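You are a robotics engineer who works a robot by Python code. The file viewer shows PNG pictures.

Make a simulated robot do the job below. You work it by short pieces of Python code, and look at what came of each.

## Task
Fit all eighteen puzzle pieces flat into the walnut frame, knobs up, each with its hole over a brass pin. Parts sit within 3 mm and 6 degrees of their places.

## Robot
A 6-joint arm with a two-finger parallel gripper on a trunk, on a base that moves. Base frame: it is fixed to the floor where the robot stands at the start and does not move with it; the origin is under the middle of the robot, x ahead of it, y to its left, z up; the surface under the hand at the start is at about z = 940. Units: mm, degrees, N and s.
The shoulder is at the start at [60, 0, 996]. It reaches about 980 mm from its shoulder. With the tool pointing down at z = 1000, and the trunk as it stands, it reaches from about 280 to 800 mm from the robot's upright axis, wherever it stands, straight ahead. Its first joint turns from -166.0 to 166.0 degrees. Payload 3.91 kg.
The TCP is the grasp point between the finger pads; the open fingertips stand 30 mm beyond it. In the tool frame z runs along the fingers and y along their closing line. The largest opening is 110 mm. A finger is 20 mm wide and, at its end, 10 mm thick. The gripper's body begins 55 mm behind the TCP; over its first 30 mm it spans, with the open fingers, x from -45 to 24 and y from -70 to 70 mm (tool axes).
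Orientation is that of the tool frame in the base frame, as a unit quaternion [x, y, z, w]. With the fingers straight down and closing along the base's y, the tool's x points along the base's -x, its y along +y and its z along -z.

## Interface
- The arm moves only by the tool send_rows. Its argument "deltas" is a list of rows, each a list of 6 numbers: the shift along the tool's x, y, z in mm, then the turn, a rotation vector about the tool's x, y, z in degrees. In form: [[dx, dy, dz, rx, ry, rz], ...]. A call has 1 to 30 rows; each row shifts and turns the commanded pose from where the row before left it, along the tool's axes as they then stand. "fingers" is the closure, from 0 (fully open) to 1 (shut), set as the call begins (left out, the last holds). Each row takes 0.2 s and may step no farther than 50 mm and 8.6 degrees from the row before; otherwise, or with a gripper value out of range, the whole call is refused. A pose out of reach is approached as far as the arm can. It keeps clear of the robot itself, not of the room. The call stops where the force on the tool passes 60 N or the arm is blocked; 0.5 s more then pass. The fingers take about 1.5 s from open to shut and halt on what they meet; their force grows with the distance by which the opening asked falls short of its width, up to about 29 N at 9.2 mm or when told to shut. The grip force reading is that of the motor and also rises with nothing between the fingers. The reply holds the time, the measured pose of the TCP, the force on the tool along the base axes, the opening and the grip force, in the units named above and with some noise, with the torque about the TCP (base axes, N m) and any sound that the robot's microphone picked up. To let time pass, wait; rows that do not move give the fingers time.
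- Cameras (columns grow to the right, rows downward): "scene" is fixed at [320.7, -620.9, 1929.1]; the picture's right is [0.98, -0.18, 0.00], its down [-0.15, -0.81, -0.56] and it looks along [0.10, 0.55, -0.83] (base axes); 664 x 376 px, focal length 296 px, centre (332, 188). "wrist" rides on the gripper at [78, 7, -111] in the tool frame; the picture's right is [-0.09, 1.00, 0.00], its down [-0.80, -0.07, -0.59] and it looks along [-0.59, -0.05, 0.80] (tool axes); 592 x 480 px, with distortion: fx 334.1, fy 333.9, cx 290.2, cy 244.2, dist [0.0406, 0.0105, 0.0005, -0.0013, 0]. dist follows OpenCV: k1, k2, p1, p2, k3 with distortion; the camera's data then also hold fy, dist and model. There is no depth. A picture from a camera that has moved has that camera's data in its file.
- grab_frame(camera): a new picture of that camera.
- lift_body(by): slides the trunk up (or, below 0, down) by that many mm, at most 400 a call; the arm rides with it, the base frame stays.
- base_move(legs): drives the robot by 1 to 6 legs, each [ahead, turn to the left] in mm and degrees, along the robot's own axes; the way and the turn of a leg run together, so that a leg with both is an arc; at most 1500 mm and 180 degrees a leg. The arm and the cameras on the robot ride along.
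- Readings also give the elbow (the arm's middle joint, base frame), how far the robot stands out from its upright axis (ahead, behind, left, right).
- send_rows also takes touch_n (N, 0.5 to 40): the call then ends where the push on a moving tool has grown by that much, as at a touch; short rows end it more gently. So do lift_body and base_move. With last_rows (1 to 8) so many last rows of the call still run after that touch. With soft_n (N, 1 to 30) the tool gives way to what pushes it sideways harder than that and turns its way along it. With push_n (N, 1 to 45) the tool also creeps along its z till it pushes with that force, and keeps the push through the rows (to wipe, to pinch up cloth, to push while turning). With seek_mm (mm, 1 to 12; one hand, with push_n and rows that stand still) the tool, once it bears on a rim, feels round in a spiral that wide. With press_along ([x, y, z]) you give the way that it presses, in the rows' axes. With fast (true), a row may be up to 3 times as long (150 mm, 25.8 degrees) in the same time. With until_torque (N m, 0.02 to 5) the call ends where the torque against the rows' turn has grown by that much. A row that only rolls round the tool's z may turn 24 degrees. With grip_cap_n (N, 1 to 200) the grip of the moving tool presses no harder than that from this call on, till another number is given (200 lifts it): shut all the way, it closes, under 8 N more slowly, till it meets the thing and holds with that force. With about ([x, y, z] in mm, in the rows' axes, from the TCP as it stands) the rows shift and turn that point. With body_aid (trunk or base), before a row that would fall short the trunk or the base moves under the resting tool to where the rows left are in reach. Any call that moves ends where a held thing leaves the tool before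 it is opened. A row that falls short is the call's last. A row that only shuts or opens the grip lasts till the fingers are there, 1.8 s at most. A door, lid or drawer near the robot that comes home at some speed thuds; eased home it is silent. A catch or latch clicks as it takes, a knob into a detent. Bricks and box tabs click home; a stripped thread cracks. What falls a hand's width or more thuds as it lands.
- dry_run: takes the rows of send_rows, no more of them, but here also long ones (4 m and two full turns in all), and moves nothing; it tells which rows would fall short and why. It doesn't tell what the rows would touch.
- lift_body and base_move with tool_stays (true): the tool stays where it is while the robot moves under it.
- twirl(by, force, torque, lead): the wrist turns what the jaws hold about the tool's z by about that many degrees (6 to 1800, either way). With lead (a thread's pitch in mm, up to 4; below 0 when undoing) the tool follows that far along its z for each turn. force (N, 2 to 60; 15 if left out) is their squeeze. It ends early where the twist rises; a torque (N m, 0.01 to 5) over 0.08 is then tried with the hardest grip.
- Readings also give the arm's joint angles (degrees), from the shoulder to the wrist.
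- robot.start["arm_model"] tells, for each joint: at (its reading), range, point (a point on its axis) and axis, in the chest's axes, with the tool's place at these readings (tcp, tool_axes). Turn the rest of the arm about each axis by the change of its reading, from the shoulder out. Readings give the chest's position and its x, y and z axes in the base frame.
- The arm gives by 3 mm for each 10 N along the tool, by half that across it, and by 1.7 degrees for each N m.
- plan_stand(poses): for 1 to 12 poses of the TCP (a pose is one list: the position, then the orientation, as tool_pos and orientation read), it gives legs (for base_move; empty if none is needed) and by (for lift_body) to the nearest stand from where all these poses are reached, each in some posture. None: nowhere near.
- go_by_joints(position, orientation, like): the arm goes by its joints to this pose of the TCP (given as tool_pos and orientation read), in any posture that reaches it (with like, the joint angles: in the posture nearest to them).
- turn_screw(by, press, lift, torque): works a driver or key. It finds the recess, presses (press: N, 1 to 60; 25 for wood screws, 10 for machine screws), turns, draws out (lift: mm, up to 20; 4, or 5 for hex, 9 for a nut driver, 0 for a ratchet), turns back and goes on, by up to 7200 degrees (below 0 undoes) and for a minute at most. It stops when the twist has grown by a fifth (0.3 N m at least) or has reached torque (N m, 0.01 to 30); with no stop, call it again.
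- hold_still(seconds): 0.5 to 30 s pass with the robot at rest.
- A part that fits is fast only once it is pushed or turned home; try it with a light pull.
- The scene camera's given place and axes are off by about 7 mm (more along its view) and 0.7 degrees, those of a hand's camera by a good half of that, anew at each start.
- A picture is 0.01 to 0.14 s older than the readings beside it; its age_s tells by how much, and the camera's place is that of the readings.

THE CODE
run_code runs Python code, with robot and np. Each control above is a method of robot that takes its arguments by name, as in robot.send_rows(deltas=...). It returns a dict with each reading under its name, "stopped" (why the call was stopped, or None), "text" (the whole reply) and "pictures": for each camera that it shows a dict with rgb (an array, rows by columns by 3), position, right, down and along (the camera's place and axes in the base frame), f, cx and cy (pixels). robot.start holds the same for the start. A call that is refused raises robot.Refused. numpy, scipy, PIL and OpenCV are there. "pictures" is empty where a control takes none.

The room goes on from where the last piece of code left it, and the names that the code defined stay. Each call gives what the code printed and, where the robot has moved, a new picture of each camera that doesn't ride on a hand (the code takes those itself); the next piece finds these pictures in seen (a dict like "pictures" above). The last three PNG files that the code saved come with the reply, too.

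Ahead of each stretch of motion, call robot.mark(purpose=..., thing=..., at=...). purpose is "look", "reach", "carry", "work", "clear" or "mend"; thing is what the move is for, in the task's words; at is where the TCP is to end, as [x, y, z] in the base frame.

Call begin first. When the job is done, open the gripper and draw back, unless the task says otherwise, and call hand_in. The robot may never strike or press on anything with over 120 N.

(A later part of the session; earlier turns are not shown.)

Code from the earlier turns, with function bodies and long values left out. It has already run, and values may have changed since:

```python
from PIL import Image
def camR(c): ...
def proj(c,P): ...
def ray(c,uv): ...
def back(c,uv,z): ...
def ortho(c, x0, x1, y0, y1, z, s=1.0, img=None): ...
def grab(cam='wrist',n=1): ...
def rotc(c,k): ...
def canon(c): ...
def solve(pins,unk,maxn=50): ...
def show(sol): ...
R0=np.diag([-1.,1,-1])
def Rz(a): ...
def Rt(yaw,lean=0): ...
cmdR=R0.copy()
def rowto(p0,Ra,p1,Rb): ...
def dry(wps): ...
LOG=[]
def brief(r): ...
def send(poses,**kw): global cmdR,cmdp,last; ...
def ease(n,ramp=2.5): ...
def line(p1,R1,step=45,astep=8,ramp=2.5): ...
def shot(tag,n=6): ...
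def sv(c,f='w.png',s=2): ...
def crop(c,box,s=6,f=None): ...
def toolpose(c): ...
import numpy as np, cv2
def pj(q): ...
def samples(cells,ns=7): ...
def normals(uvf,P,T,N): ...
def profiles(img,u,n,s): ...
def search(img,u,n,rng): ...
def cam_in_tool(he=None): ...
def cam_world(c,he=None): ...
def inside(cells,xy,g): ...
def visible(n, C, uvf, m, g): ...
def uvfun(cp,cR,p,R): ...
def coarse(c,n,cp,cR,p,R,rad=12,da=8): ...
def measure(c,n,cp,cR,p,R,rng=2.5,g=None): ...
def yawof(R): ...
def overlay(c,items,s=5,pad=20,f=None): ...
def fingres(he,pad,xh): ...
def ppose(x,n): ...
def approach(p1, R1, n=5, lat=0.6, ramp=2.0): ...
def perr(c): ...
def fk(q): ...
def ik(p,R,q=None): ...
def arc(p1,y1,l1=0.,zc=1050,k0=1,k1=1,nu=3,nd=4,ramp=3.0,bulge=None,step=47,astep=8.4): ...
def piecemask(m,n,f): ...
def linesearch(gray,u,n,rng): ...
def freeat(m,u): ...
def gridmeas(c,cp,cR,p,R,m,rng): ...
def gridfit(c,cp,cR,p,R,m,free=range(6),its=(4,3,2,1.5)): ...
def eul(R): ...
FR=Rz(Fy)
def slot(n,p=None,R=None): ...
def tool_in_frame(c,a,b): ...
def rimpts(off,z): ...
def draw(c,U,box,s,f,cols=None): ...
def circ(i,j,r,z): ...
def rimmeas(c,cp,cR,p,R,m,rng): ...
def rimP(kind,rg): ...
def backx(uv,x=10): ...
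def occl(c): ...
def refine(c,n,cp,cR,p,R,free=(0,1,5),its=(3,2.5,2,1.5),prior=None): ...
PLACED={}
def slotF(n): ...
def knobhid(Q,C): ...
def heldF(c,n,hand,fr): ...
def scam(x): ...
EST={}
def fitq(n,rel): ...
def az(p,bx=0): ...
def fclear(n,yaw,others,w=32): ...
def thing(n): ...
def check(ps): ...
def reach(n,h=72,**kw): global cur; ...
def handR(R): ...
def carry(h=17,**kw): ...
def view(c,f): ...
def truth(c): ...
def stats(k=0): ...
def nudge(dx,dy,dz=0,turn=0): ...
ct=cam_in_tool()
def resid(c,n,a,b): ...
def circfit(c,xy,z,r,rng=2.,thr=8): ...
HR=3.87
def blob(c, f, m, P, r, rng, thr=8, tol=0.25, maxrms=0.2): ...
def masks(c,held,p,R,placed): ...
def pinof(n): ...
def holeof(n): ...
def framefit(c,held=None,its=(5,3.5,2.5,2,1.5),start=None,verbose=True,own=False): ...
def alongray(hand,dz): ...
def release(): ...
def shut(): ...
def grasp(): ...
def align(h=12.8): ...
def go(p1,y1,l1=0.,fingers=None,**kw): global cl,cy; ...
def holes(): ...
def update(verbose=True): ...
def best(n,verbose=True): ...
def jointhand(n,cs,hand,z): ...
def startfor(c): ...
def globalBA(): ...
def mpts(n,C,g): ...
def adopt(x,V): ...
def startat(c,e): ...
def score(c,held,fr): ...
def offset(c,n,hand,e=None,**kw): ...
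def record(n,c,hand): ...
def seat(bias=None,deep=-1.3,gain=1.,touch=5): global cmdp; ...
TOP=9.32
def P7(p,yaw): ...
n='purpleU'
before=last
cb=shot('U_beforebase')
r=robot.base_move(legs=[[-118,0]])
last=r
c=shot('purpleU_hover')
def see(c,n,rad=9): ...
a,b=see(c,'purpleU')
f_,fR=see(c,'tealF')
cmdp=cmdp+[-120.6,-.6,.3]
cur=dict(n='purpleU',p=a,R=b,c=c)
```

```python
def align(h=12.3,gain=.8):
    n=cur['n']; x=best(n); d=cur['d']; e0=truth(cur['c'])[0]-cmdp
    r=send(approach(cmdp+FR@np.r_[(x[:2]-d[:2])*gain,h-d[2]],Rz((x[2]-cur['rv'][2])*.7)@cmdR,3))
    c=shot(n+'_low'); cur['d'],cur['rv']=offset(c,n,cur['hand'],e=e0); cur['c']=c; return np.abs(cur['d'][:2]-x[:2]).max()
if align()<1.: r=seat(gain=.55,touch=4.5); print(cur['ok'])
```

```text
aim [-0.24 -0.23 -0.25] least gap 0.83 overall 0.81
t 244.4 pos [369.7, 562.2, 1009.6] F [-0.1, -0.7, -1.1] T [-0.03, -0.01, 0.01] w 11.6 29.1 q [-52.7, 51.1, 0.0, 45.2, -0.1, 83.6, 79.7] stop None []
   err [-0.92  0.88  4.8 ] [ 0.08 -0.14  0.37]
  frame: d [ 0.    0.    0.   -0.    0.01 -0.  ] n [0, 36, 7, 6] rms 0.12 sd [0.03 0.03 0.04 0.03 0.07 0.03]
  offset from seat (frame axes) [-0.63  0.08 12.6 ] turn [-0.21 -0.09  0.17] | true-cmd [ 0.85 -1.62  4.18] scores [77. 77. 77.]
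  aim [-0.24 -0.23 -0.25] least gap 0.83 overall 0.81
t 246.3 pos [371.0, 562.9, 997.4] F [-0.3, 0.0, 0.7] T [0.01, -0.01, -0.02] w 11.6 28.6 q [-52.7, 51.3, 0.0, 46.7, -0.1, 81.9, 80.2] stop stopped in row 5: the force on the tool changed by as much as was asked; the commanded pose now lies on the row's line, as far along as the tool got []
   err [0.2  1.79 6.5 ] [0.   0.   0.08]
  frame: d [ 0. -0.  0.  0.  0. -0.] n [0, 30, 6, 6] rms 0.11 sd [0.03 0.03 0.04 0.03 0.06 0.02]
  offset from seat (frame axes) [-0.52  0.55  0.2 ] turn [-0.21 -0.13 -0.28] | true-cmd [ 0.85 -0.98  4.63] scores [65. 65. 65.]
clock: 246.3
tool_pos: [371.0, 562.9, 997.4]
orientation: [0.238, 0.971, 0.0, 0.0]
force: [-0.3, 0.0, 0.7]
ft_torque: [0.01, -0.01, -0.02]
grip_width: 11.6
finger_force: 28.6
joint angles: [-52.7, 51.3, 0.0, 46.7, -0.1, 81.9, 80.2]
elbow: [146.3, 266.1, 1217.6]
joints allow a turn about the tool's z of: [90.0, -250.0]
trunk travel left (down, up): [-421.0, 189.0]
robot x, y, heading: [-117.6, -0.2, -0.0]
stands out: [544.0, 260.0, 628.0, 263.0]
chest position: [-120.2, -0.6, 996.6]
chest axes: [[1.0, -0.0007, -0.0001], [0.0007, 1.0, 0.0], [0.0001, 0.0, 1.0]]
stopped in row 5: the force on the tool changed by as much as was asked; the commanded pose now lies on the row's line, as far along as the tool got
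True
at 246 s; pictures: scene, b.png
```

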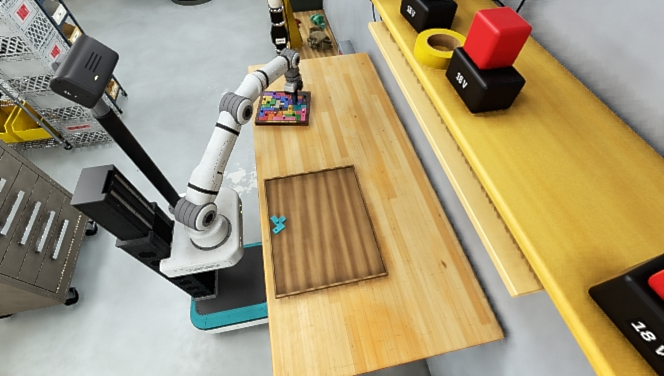

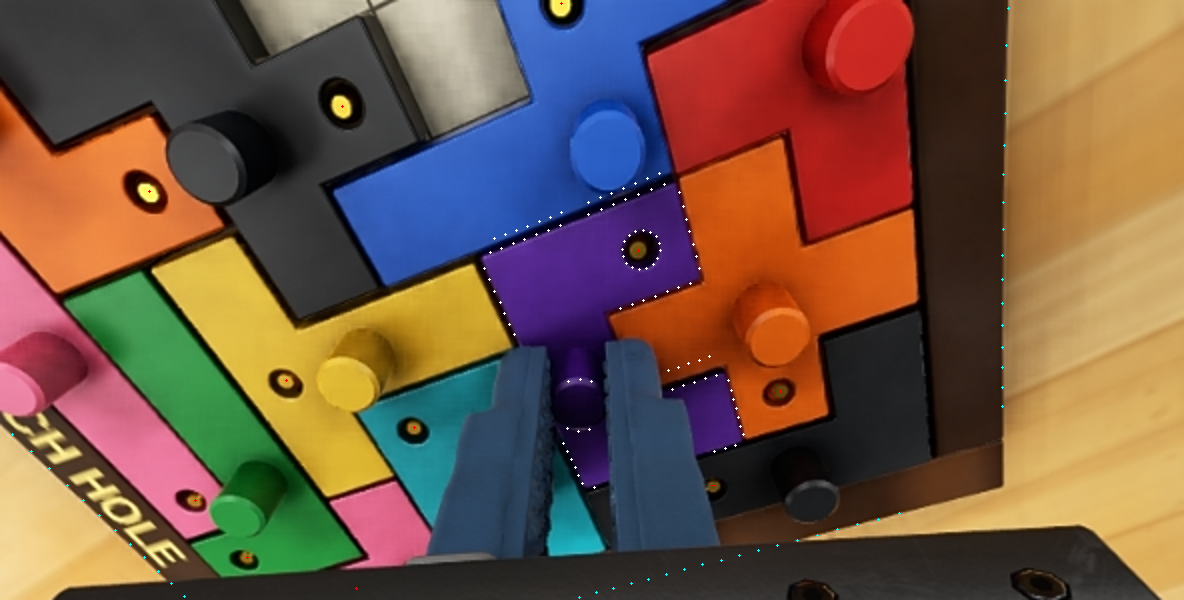

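```python
release(); reach('tealF',zc=1042)
```

```text
t 247.0 pos [371.1, 563.0, 997.0] F [-0.6, -1.2, 0.6] T [0.0, 0.03, 0.02] w 31.9 0.1 q [-52.6, 51.4, 0.0, 46.6, -0.1, 81.9, 80.2] stop None []
   err [0.3  1.25 4.61] [0.   0.   0.08]
  placed purpleU [-0.39  0.5   0.  ] -0.28
t 251.1 pos [219.6, -74.9, 1028.1] F [0.0, 0.2, -0.7] T [-0.03, -0.02, 0.0] w 31.9 0.1 q [15.4, -11.9, 0.0, 133.4, 0.7, 58.5, -35.9] stop None []
   err [-1.47  1.86  1.1 ] [ 0.38 -0.17  0.04]
  seen [220.57 -77.23 955.05] 31.26 (129, 0.2) fixed z [220.59 -77.23 955.  ] (129, 0.2) expected [221.1 -76.8 955. ] 31.165894352183123 pose err [-1.85  1.39  0.94] [ 0.42 -0.14  0.04]
at 251 s; pictures: scene, c.png, a.png
```

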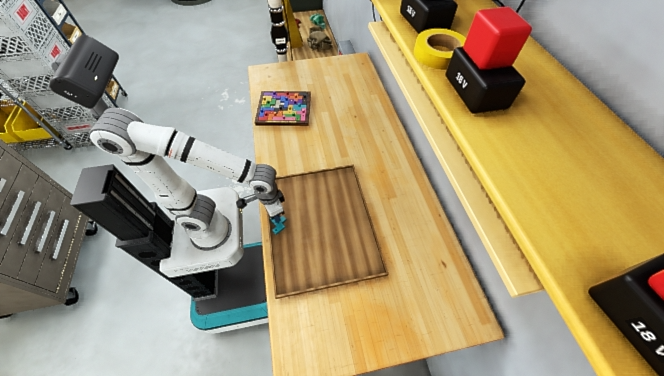

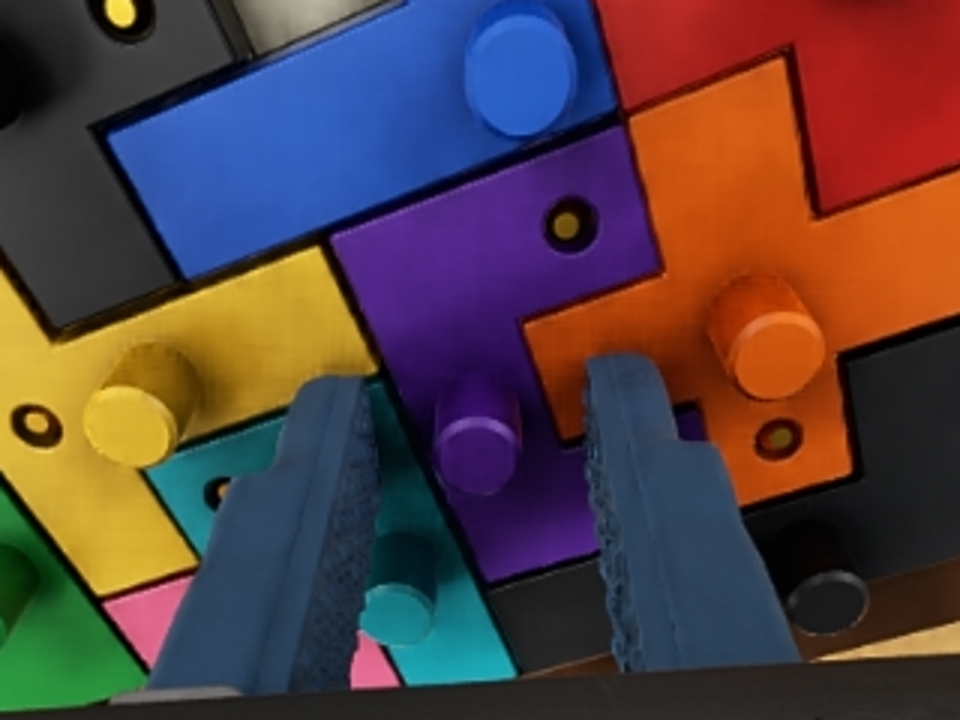

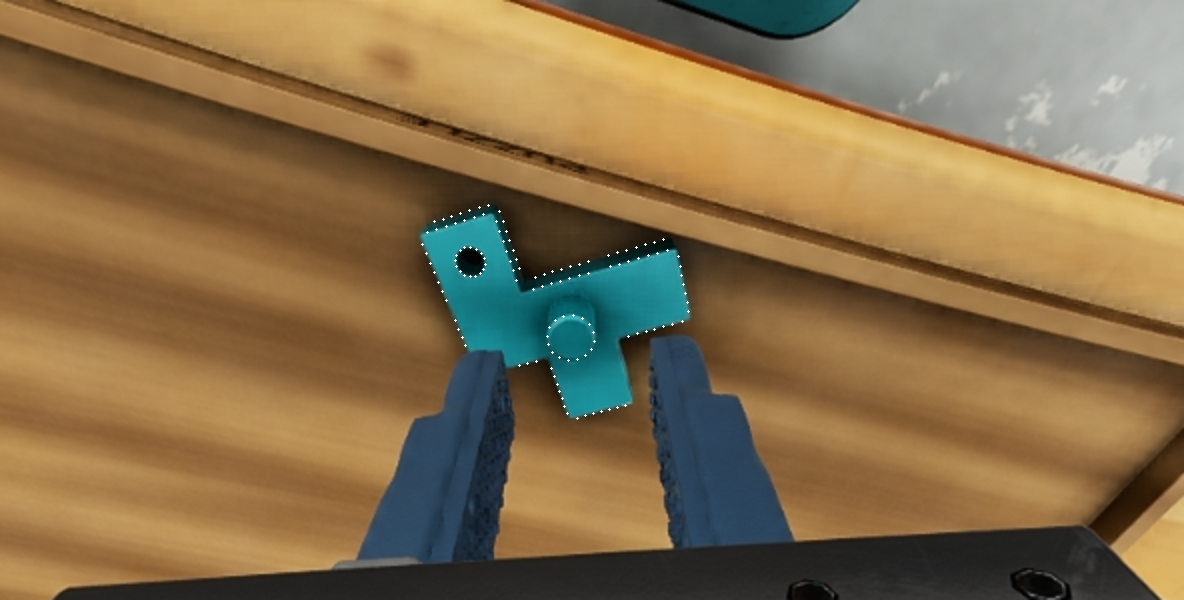

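```python
FB=np.array([-1.0,1.7,-2.8])
grasp(); carry(h=16.5,zc=1045); adopt(*globalBA()); best('tealF')
```

```text
t 252.2 pos [223.4, -77.6, 989.6] F [0.1, -0.4, 0.5] T [0.01, -0.01, 0.04] w 31.9 0.1 q [15.5, -8.3, 0.0, 137.1, 0.6, 51.2, -36.1] stop None []
   err [0.98 1.02 1.68] [ 0.38 -0.17  0.04]
  before grip [ 0.72 -0.18 33.36] (111, 0.23)
t 253.2 pos [223.2, -77.5, 989.6] F [-0.5, 0.5, 1.0] T [-0.03, 0.01, -0.01] w 11.8 28.5 q [15.5, -8.3, 0.0, 137.1, 0.6, 51.2, -36.0] stop None []
   err [0.78 1.12 1.68] [ 0.38 -0.17  0.04]
  in hand [ 0.59 -0.01 33.48] [-0.29  0.3  11.08] (106, 0.22)
t 257.8 pos [283.5, 580.4, 1013.5] F [-0.7, -0.5, -0.5] T [-0.02, 0.01, -0.03] w 11.8 29.5 q [-59.5, 43.5, 0.0, 58.6, -0.2, 77.5, 82.4] stop None []
   err [-1.07  0.65  2.32] [ 0.18 -0.27 -0.  ]
  now in hand [ 0.5   0.01 33.48] 11.17 (105, 0.24) | free z [ 0.68  0.1  33.04] (104, 0.2)
  joint [ 0.66  0.06 33.2 ] 11.09
  frame: d [-0.    0.   -0.   -0.    0.01 -0.  ] n [0, 40, 7, 6] rms 0.17 sd [0.03 0.03 0.05 0.04 0.08 0.02]
  offset from seat (frame axes) [-0.61 -0.   16.52] turn [-0.05 -0.03 -0.01] | true-cmd [ 0.05 -1.78  2.54] scores [77. 77. 77.]
rim,pin,top [ 0.04  8.03 16.    8.58  9.27] [0.01 0.03 0.02 0.02 0.03]
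{'greenW': [-0.02, -0.26], 'redZ': [0.22, -0.05], 'blueV': [-0.14, 0.22], 'yellowP': [-0.26, 0.46], 'purpleN': [-0.72, 0.27], 'redY': [0.32, -0.35], 'blackL': [-0.09, -0.87], 'orangeX': [-0.39, -0.59], 'tealP': [0.2, -0.19], 'pinkY': [0.33, -0.22], 'greenL': [-0.16, -0.36], 'pinkI': [-0.8, 0.07], 'orangeZ': [-0.19, 0.04], 'blackF': [-0.46, 0.66], 'yellowT': [0.35, 0.08], 'blueN': [-0.2, 0.5], 'purpleU': [-0.28, 0.6]}
  aim [-0.15  0.21  0.27] least gap 0.81 overall 0.81
at 258 s; pictures: scene, b.png
```

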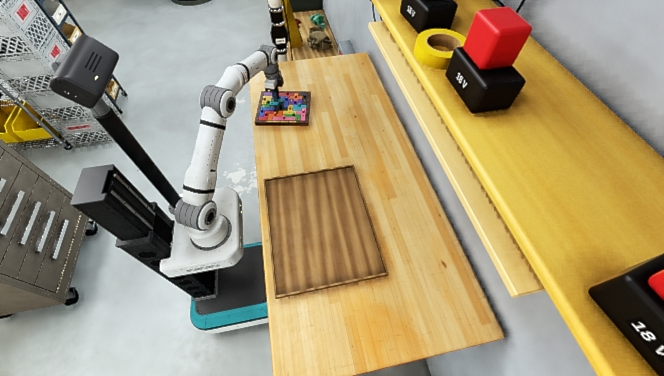

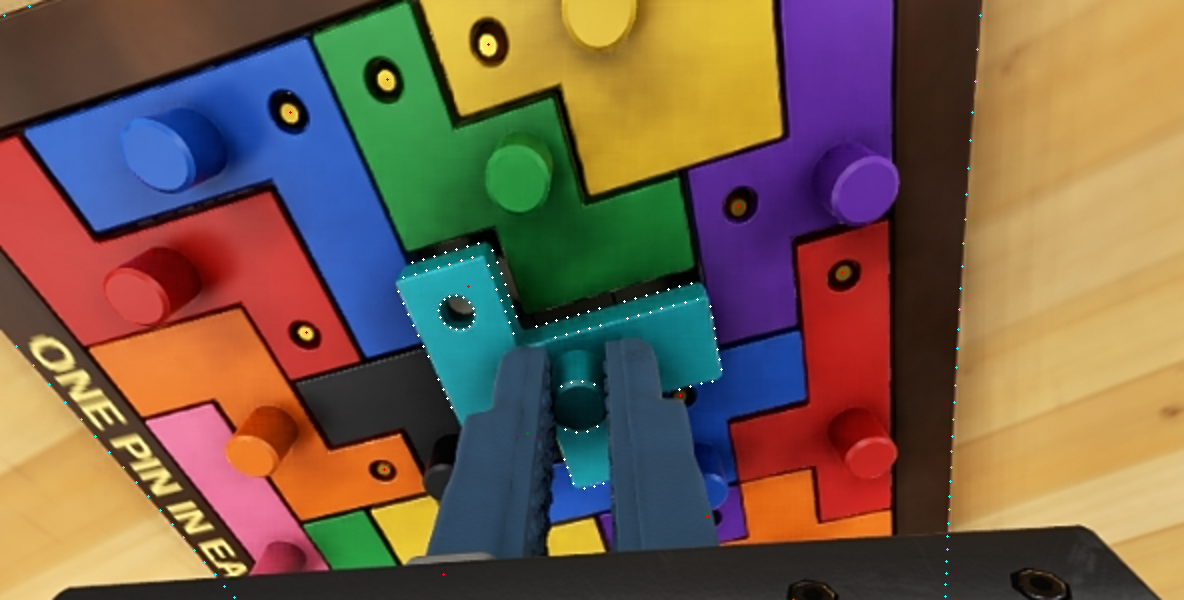

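```python
r=seat(bias=(-.12,-.05,.27),gain=.95,touch=5); print(cur['ok'])
```

```text
t 259.2 pos [285.8, 581.0, 1005.8] F [0.1, 0.0, -0.8] T [-0.02, 0.03, -0.03] w 11.8 29.0 q [-59.4, 43.8, 0.0, 59.1, -0.2, 76.6, 82.4] stop stopped in row 5: the force on the tool changed by as much as was asked; the commanded pose now lies on the row's line, as far along as the tool got []
   err [ 0.79  1.39 12.44] [ 0.18 -0.27 -0.22]
  frame: d [-0. -0.  0.  0.  0. -0.] n [0, 36, 7, 6] rms 0.17 sd [0.02 0.02 0.05 0.04 0.08 0.02]
  offset from seat (frame axes) [0.45 0.68 9.04] turn [-0.05  0.02  0.01] | true-cmd [ 0.81 -1.2   2.6 ] scores [71. 71. 71.]
clock: 259.2
tool_pos: [285.8, 581.0, 1005.8]
orientation: [0.199, 0.98, 0.002, 0.002]
force: [0.1, 0.0, -0.8]
ft_torque: [-0.02, 0.03, -0.03]
grip_width: 11.8
finger_force: 29.0
joint angles: [-59.4, 43.8, 0.0, 59.1, -0.2, 76.6, 82.4]
elbow: [95.3, 263.0, 1258.8]
joints allow a turn about the tool's z of: [90.0, -250.0]
trunk travel left (down, up): [-421.0, 189.0]
robot x, y, heading: [-117.6, -0.2, -0.0]
stands out: [456.0, 260.0, 642.0, 263.0]
chest position: [-120.0, -0.3, 996.6]
chest axes: [[1.0, -0.0007, -0.0002], [0.0007, 1.0, -0.0003], [0.0002, 0.0003, 1.0]]
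stopped in row 5: the force on the tool changed by as much as was asked; the commanded pose now lies on the row's line, as far along as the tool got
False
at 259 s; pictures: scene, b.png
```

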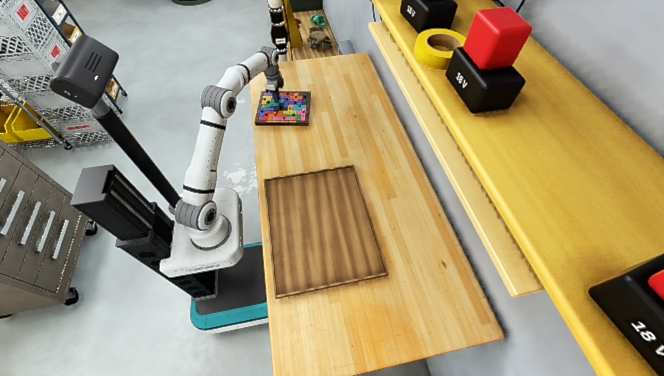

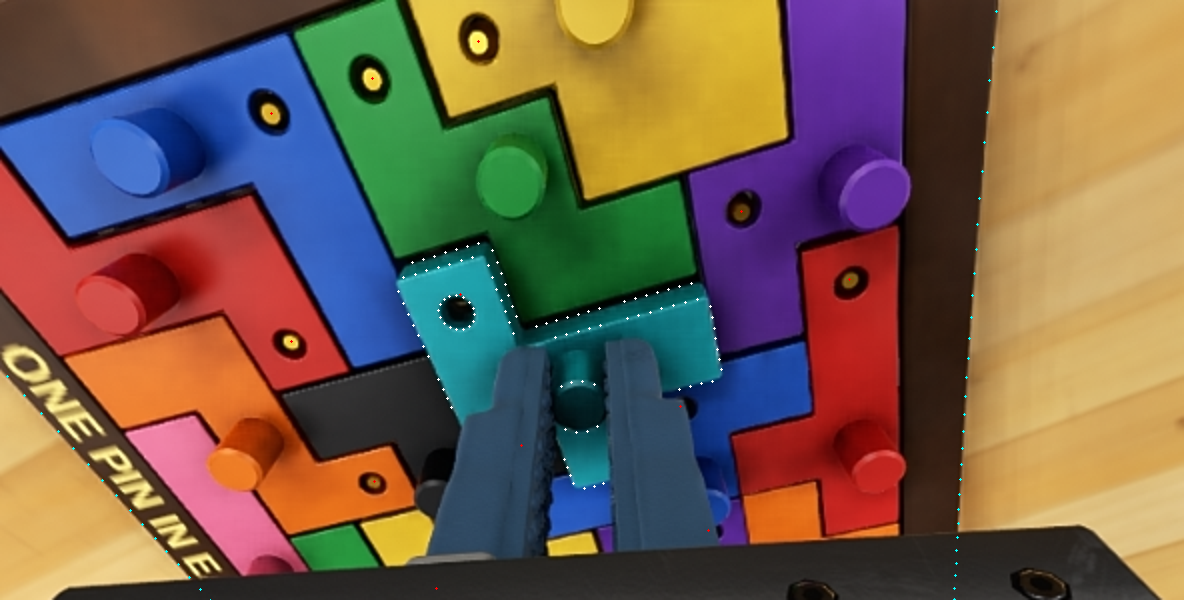

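```python
n='tealF'; ca,cb_=LOG[-2],LOG[-1]
for c in(ca,cb_):
    resid(c,n,*cur['hand']); a,b,q=refine(c,n,*ct,*cur['hand'],free=range(6),its=(1.5,1.5)); print(a.round(2),eul(R0@b),q)
Image.fromarray(np.vstack([overlay(c,[(n,*ct,*cur['hand'])],6,pad=12) for c in(ca,cb_)])).save('w.png')
```

```text
tealF_over {(0, 0, 0, -1, 1): (4, 0.57), (0, 0, 0, -1, 3): (11, 0.1), (0, 0, 0, 1, 3): (7, 0.24), (0, 0, 1, 0, 1): (4, 0.06), (0, 0, 1, 0, 3): (3, -0.11), (0, 1, -1, 0, 1): (12, 0.0), (0, 1, -1, 0, 3): (7, -0.25), (0, 1, 0, 1, -1): (7, -0.1), (1, 1, -1, 0, 1): (14, -0.1), (1, 1, -1, 0, 3): (7, -0.3), (1, 1, 0, 1, -1): (7, 0.3), (2, 0): (9, 0.02), (2, 1): (7, -0.17), (3, 0): (4, -0.85), (3, 1): (2, 0.48)}
[ 0.68  0.12 33.04] [-0.66  0.24 11.1 ] (104, 0.19)
tealF_set {(0, 0, 0, -1, 1): (4, 0.46), (0, 0, 0, -1, 3): (11, -0.05), (0, 0, 0, 1, 3): (7, 0.21), (0, 0, 1, 0, 1): (4, -0.04), (0, 0, 1, 0, 3): (3, -0.33), (0, 1, -1, 0, 1): (12, 0.52), (0, 1, -1, 0, 3): (7, -0.25), (0, 1, 0, 1, -1): (7, -0.05), (1, 1, -1, 0, 1): (14, -0.13), (1, 1, -1, 0, 3): (7, -0.31), (1, 1, 0, 1, -1): (7, 0.38), (2, 0): (9, -0.04), (2, 1): (7, -0.46), (3, 0): (4, -0.71), (3, 1): (2, 0.48)}
[ 0.56  0.1  33.33] [-0.59  0.74 11.02] (107, 0.23)
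at 259 s; pictures: w.png
```

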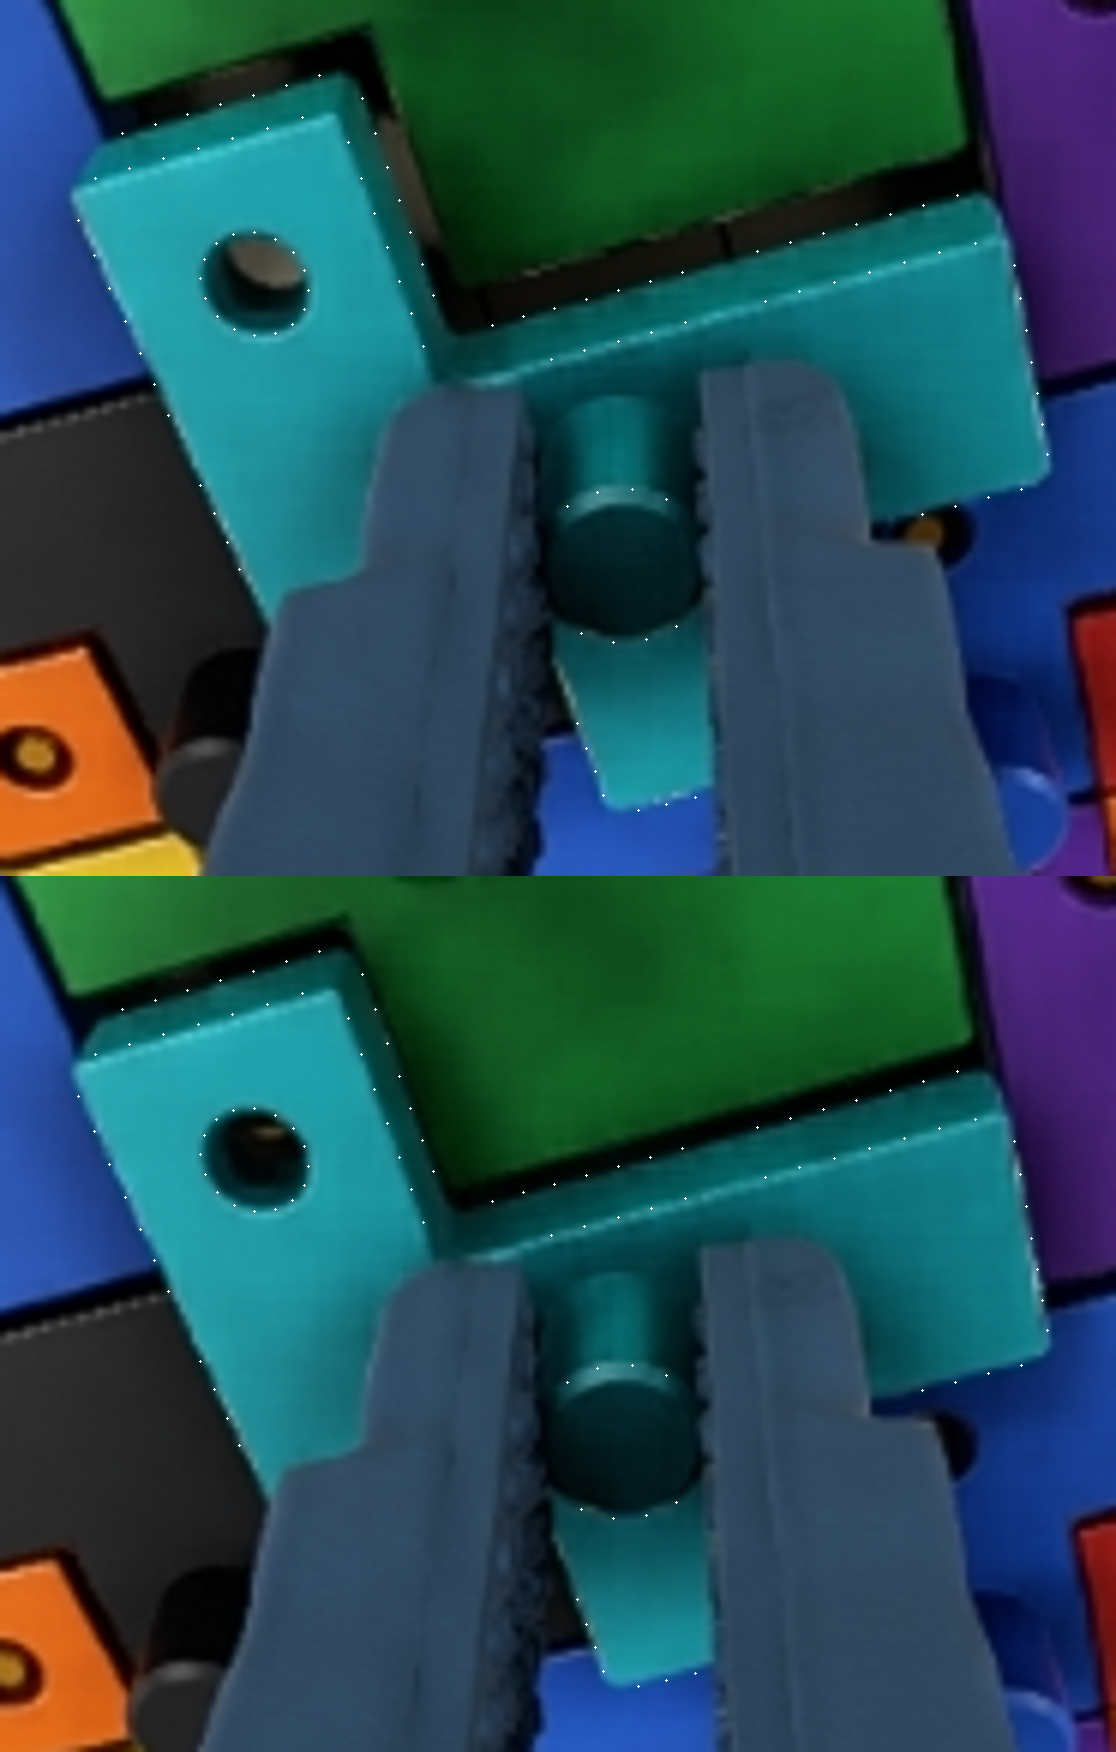

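```python
robot.mark(purpose='mend',thing=thing(n),at=(cmdp+FR@[-.4,-.35,-9]).round(1).tolist())
nudge(-.4,-.35,.2,.15)
if np.abs(cur['d'][:2]-[-.15,.21]).max()<.55: r=seat(bias=(-.25,0,.27),gain=.5,touch=5); print(cur['ok'])
```

```text
t 259.9 pos [284.1, 580.2, 1006.3] F [0.2, -0.4, -1.5] T [0.04, 0.03, 0.01] w 11.8 29.0 q [-59.5, 43.7, 0.0, 59.4, -0.2, 76.6, 81.9] stop None []
   err [-1.2   0.26  2.4 ] [ 0.29 -0.29  0.11]
  frame: d [ 0. -0. -0. -0.  0. -0.] n [0, 37, 7, 4] rms 0.17 sd [0.02 0.03 0.05 0.04 0.09 0.02]
  offset from seat (frame axes) [-0.42 -0.18  9.89] turn [-0.06  0.04  0.49] | true-cmd [-0.49 -2.18  3.19] scores [72. 72. 72.]
t 261.2 pos [284.7, 581.7, 997.2] F [-0.1, -0.9, 2.6] T [-0.03, -0.02, 0.01] w 11.8 28.5 q [-59.5, 44.1, 0.0, 60.1, -0.2, 75.5, 81.9] stop None []
   err [-0.7   1.69  4.49] [ 0.18 -0.27  0.31]
  frame: d [ 0.   -0.   -0.    0.   -0.01 -0.  ] n [0, 32, 8, 5] rms 0.17 sd [0.02 0.02 0.05 0.04 0.08 0.02]
  offset from seat (frame axes) [-0.04  0.5   0.22] turn [-0.08 -0.01  0.49] | true-cmd [-0.11 -1.65  4.71] scores [67. 67. 67.]
True
at 261 s; pictures: scene, b.png
```

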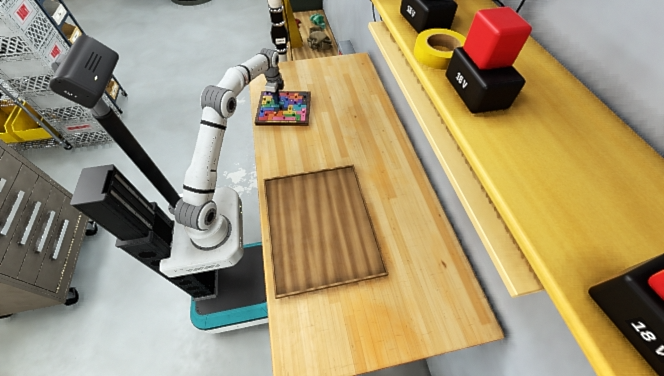

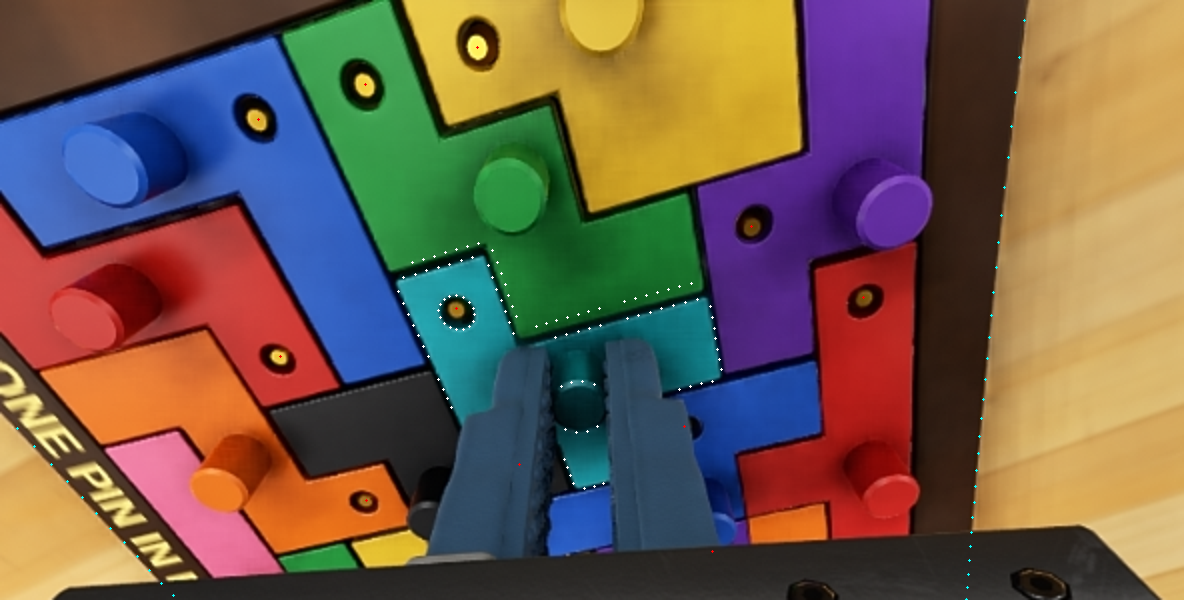

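```python
release()
robot.mark(purpose='clear',thing='walnut frame',at=[205,495,1200])
go((205,495,1200),25,0,fingers=0.,zc=1200,k0=2,k1=0,nu=8)
c=shot('final_all'); sv(c,'a.png')
frs=[framefit(c,None,start=startat(c,np.array([dx,dy,2.])),verbose=False) for dx in(-2,0,2) for dy in(-3,-1,1)]; sc=[score(c,None,f) for f in frs]; print(np.round(sc))
fr=framefit(c,None,start=frs[int(np.argmax(sc))],its=(1.5,1.5)); print(fr[0].round(1),eul(fr[1])); f=uvfun(*cam_world(c),*fr); mo=occl(c)
for k in PLACED:
    P=np.r_[pinof(k),TOP]; u=blob(c,f,mo,P,HR,2,tol=.5,maxrms=.3); J=np.stack([f(P+d)-f(P) for d in np.eye(3)[:2]],1)
    print(k,'hole now',None if u is None else np.linalg.solve(J,u-f(P)).round(1),'recorded',(PLACED[k][0]-slotF(k)[0])[:2].round(1),round((yawof(PLACED[k][1])-yawof(slotF(k)[1])+180)%360-180,1))
X_,Y_=np.meshgrid(np.arange(-35,235,.25),np.arange(210,-35,-.25)); uv=f(np.stack([X_,Y_,0*X_+9.5],-1)).astype(np.float32)
Image.fromarray(cv2.remap(c['rgb'],uv[...,0],uv[...,1],cv2.INTER_CUBIC)).save('b.png')
```

```text
t 262.0 pos [284.6, 580.9, 996.9] F [-0.9, -0.3, 0.3] T [-0.01, -0.02, 0.04] w 31.9 0.0 q [-59.5, 44.1, 0.0, 60.2, -0.2, 75.3, 81.9] stop None []
   err [-0.8   0.89  4.19] [ 0.18 -0.27  0.31]
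  placed tealF [0.1  0.46 0.  ] 0.49
t 264.6 pos [203.5, 495.7, 1202.1] F [0.8, -0.6, 0.3] T [0.02, 0.0, -0.01] w 109.6 0.0 q [-62.2, 23.1, 0.0, 63.6, -0.2, 92.7, 37.2] stop None []
   err [-1.5  0.7  2.1] [ 0.46 -0.49 -0.04]
[ 93.  45.  39. 105.  93.  93.  44.  93.  93.]
  frame: d [-0.17 -0.05  0.38 -0.04  0.07 -0.08] n [0, 40, 7, 12] rms 0.06 sd [0.1  0.12 0.41 0.08 0.09 0.03]
[193.9 484.4 954.8] [ -0.37   0.24 -11.9 ]
greenW hole now [-0.1 -0.2] recorded [-0.  -0.3] 0.0
redZ hole now None recorded [ 0.3 -0.1] 0.1
blueV hole now [-0.1  0. ] recorded [-0.2  0.2] -0.1
yellowP hole now [-0.2  0.3] recorded [-0.1  0.4] -0.2
purpleN hole now None recorded [-0.7  0.2] 0.1
redY hole now None recorded [ 0.3 -0.4] -0.0
blackL hole now None recorded [-0.1 -0.8] 0.2
orangeX hole now [-0.4 -0.6] recorded [-0.4 -0.5] -0.2
tealP hole now [ 0.1 -0.3] recorded [ 0.2 -0.3] -0.1
pinkY hole now [ 0.1 -0.3] recorded [ 0.4 -0.2] -0.4
greenL hole now None recorded [-0.2 -0.4] -0.0
pinkI hole now [-0.7 -0.1] recorded [-0.8  0.1] -0.0
orangeZ hole now [-0.2  0. ] recorded [-0.2  0. ] 0.2
blackF hole now None recorded [-0.3  0.6] 0.2
yellowT hole now [ 0.2 -0. ] recorded [0.3 0.1] 0.2
blueN hole now None recorded [-0.2  0.4] -0.1
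purpleU hole now None recorded [-0.4  0.5] -0.3
tealF hole now [0.3 0.1] recorded [0.1 0.5] 0.5
at 265 s; pictures: scene, c.png, a.png, b.png
```

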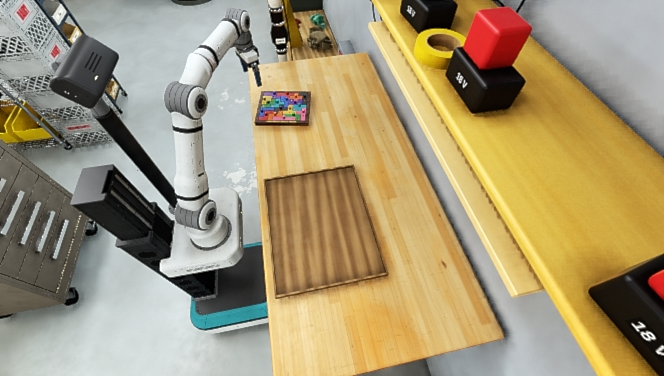

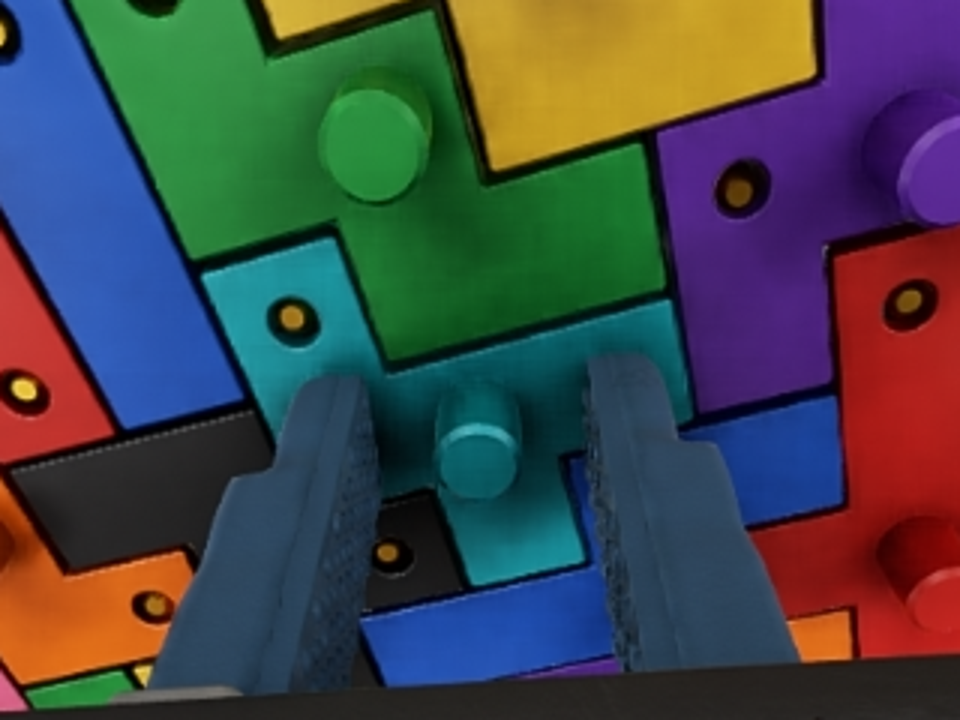

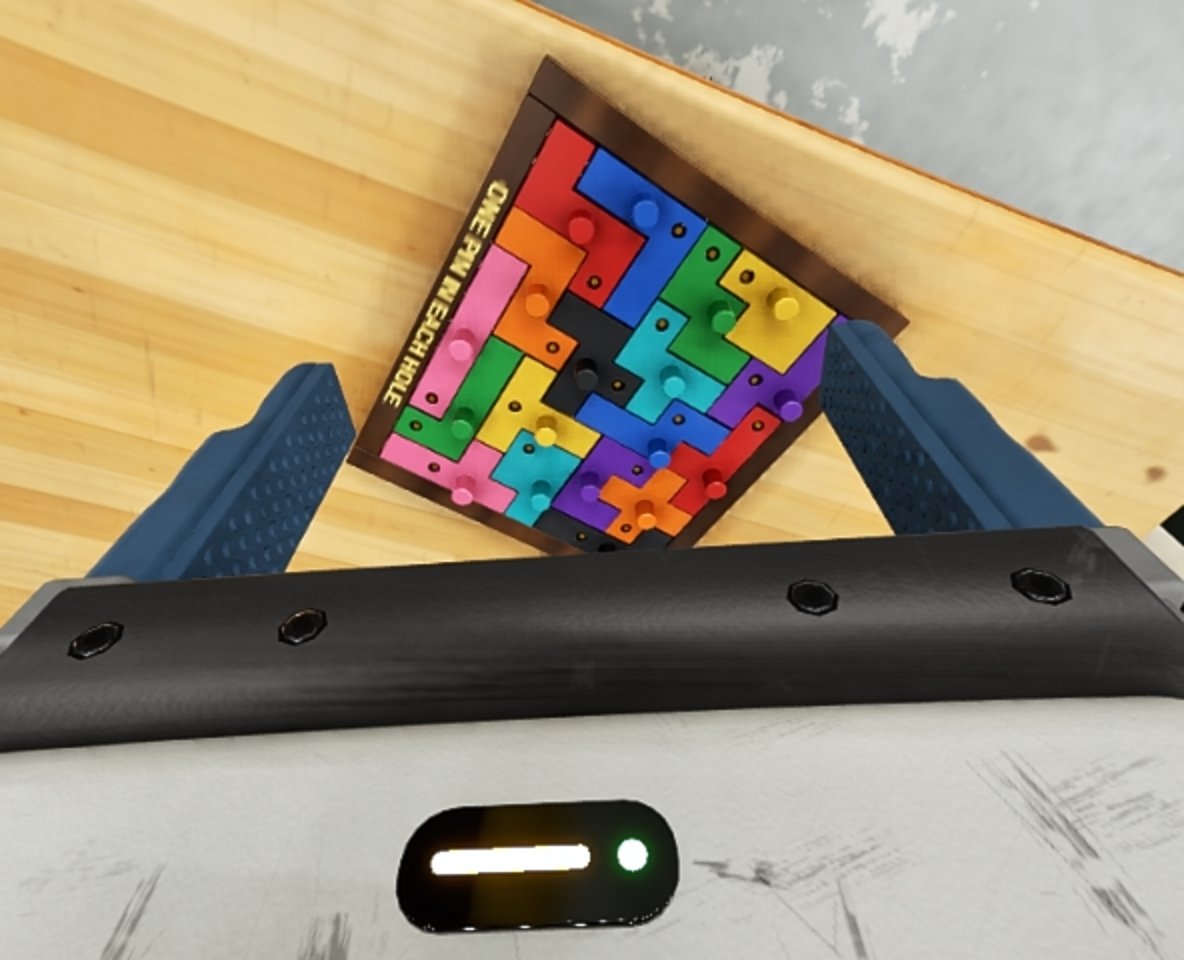

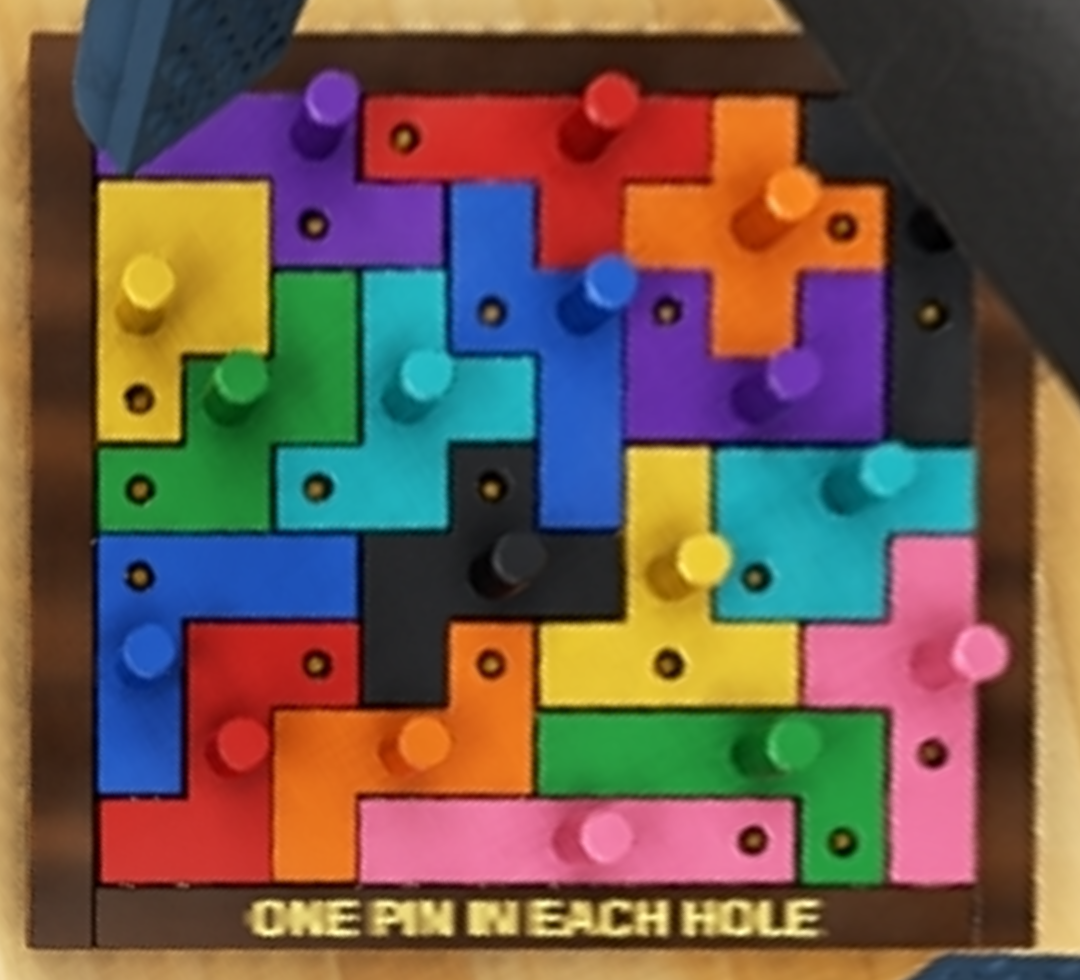

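Request:
hand_in()

```text
Handed in.
```

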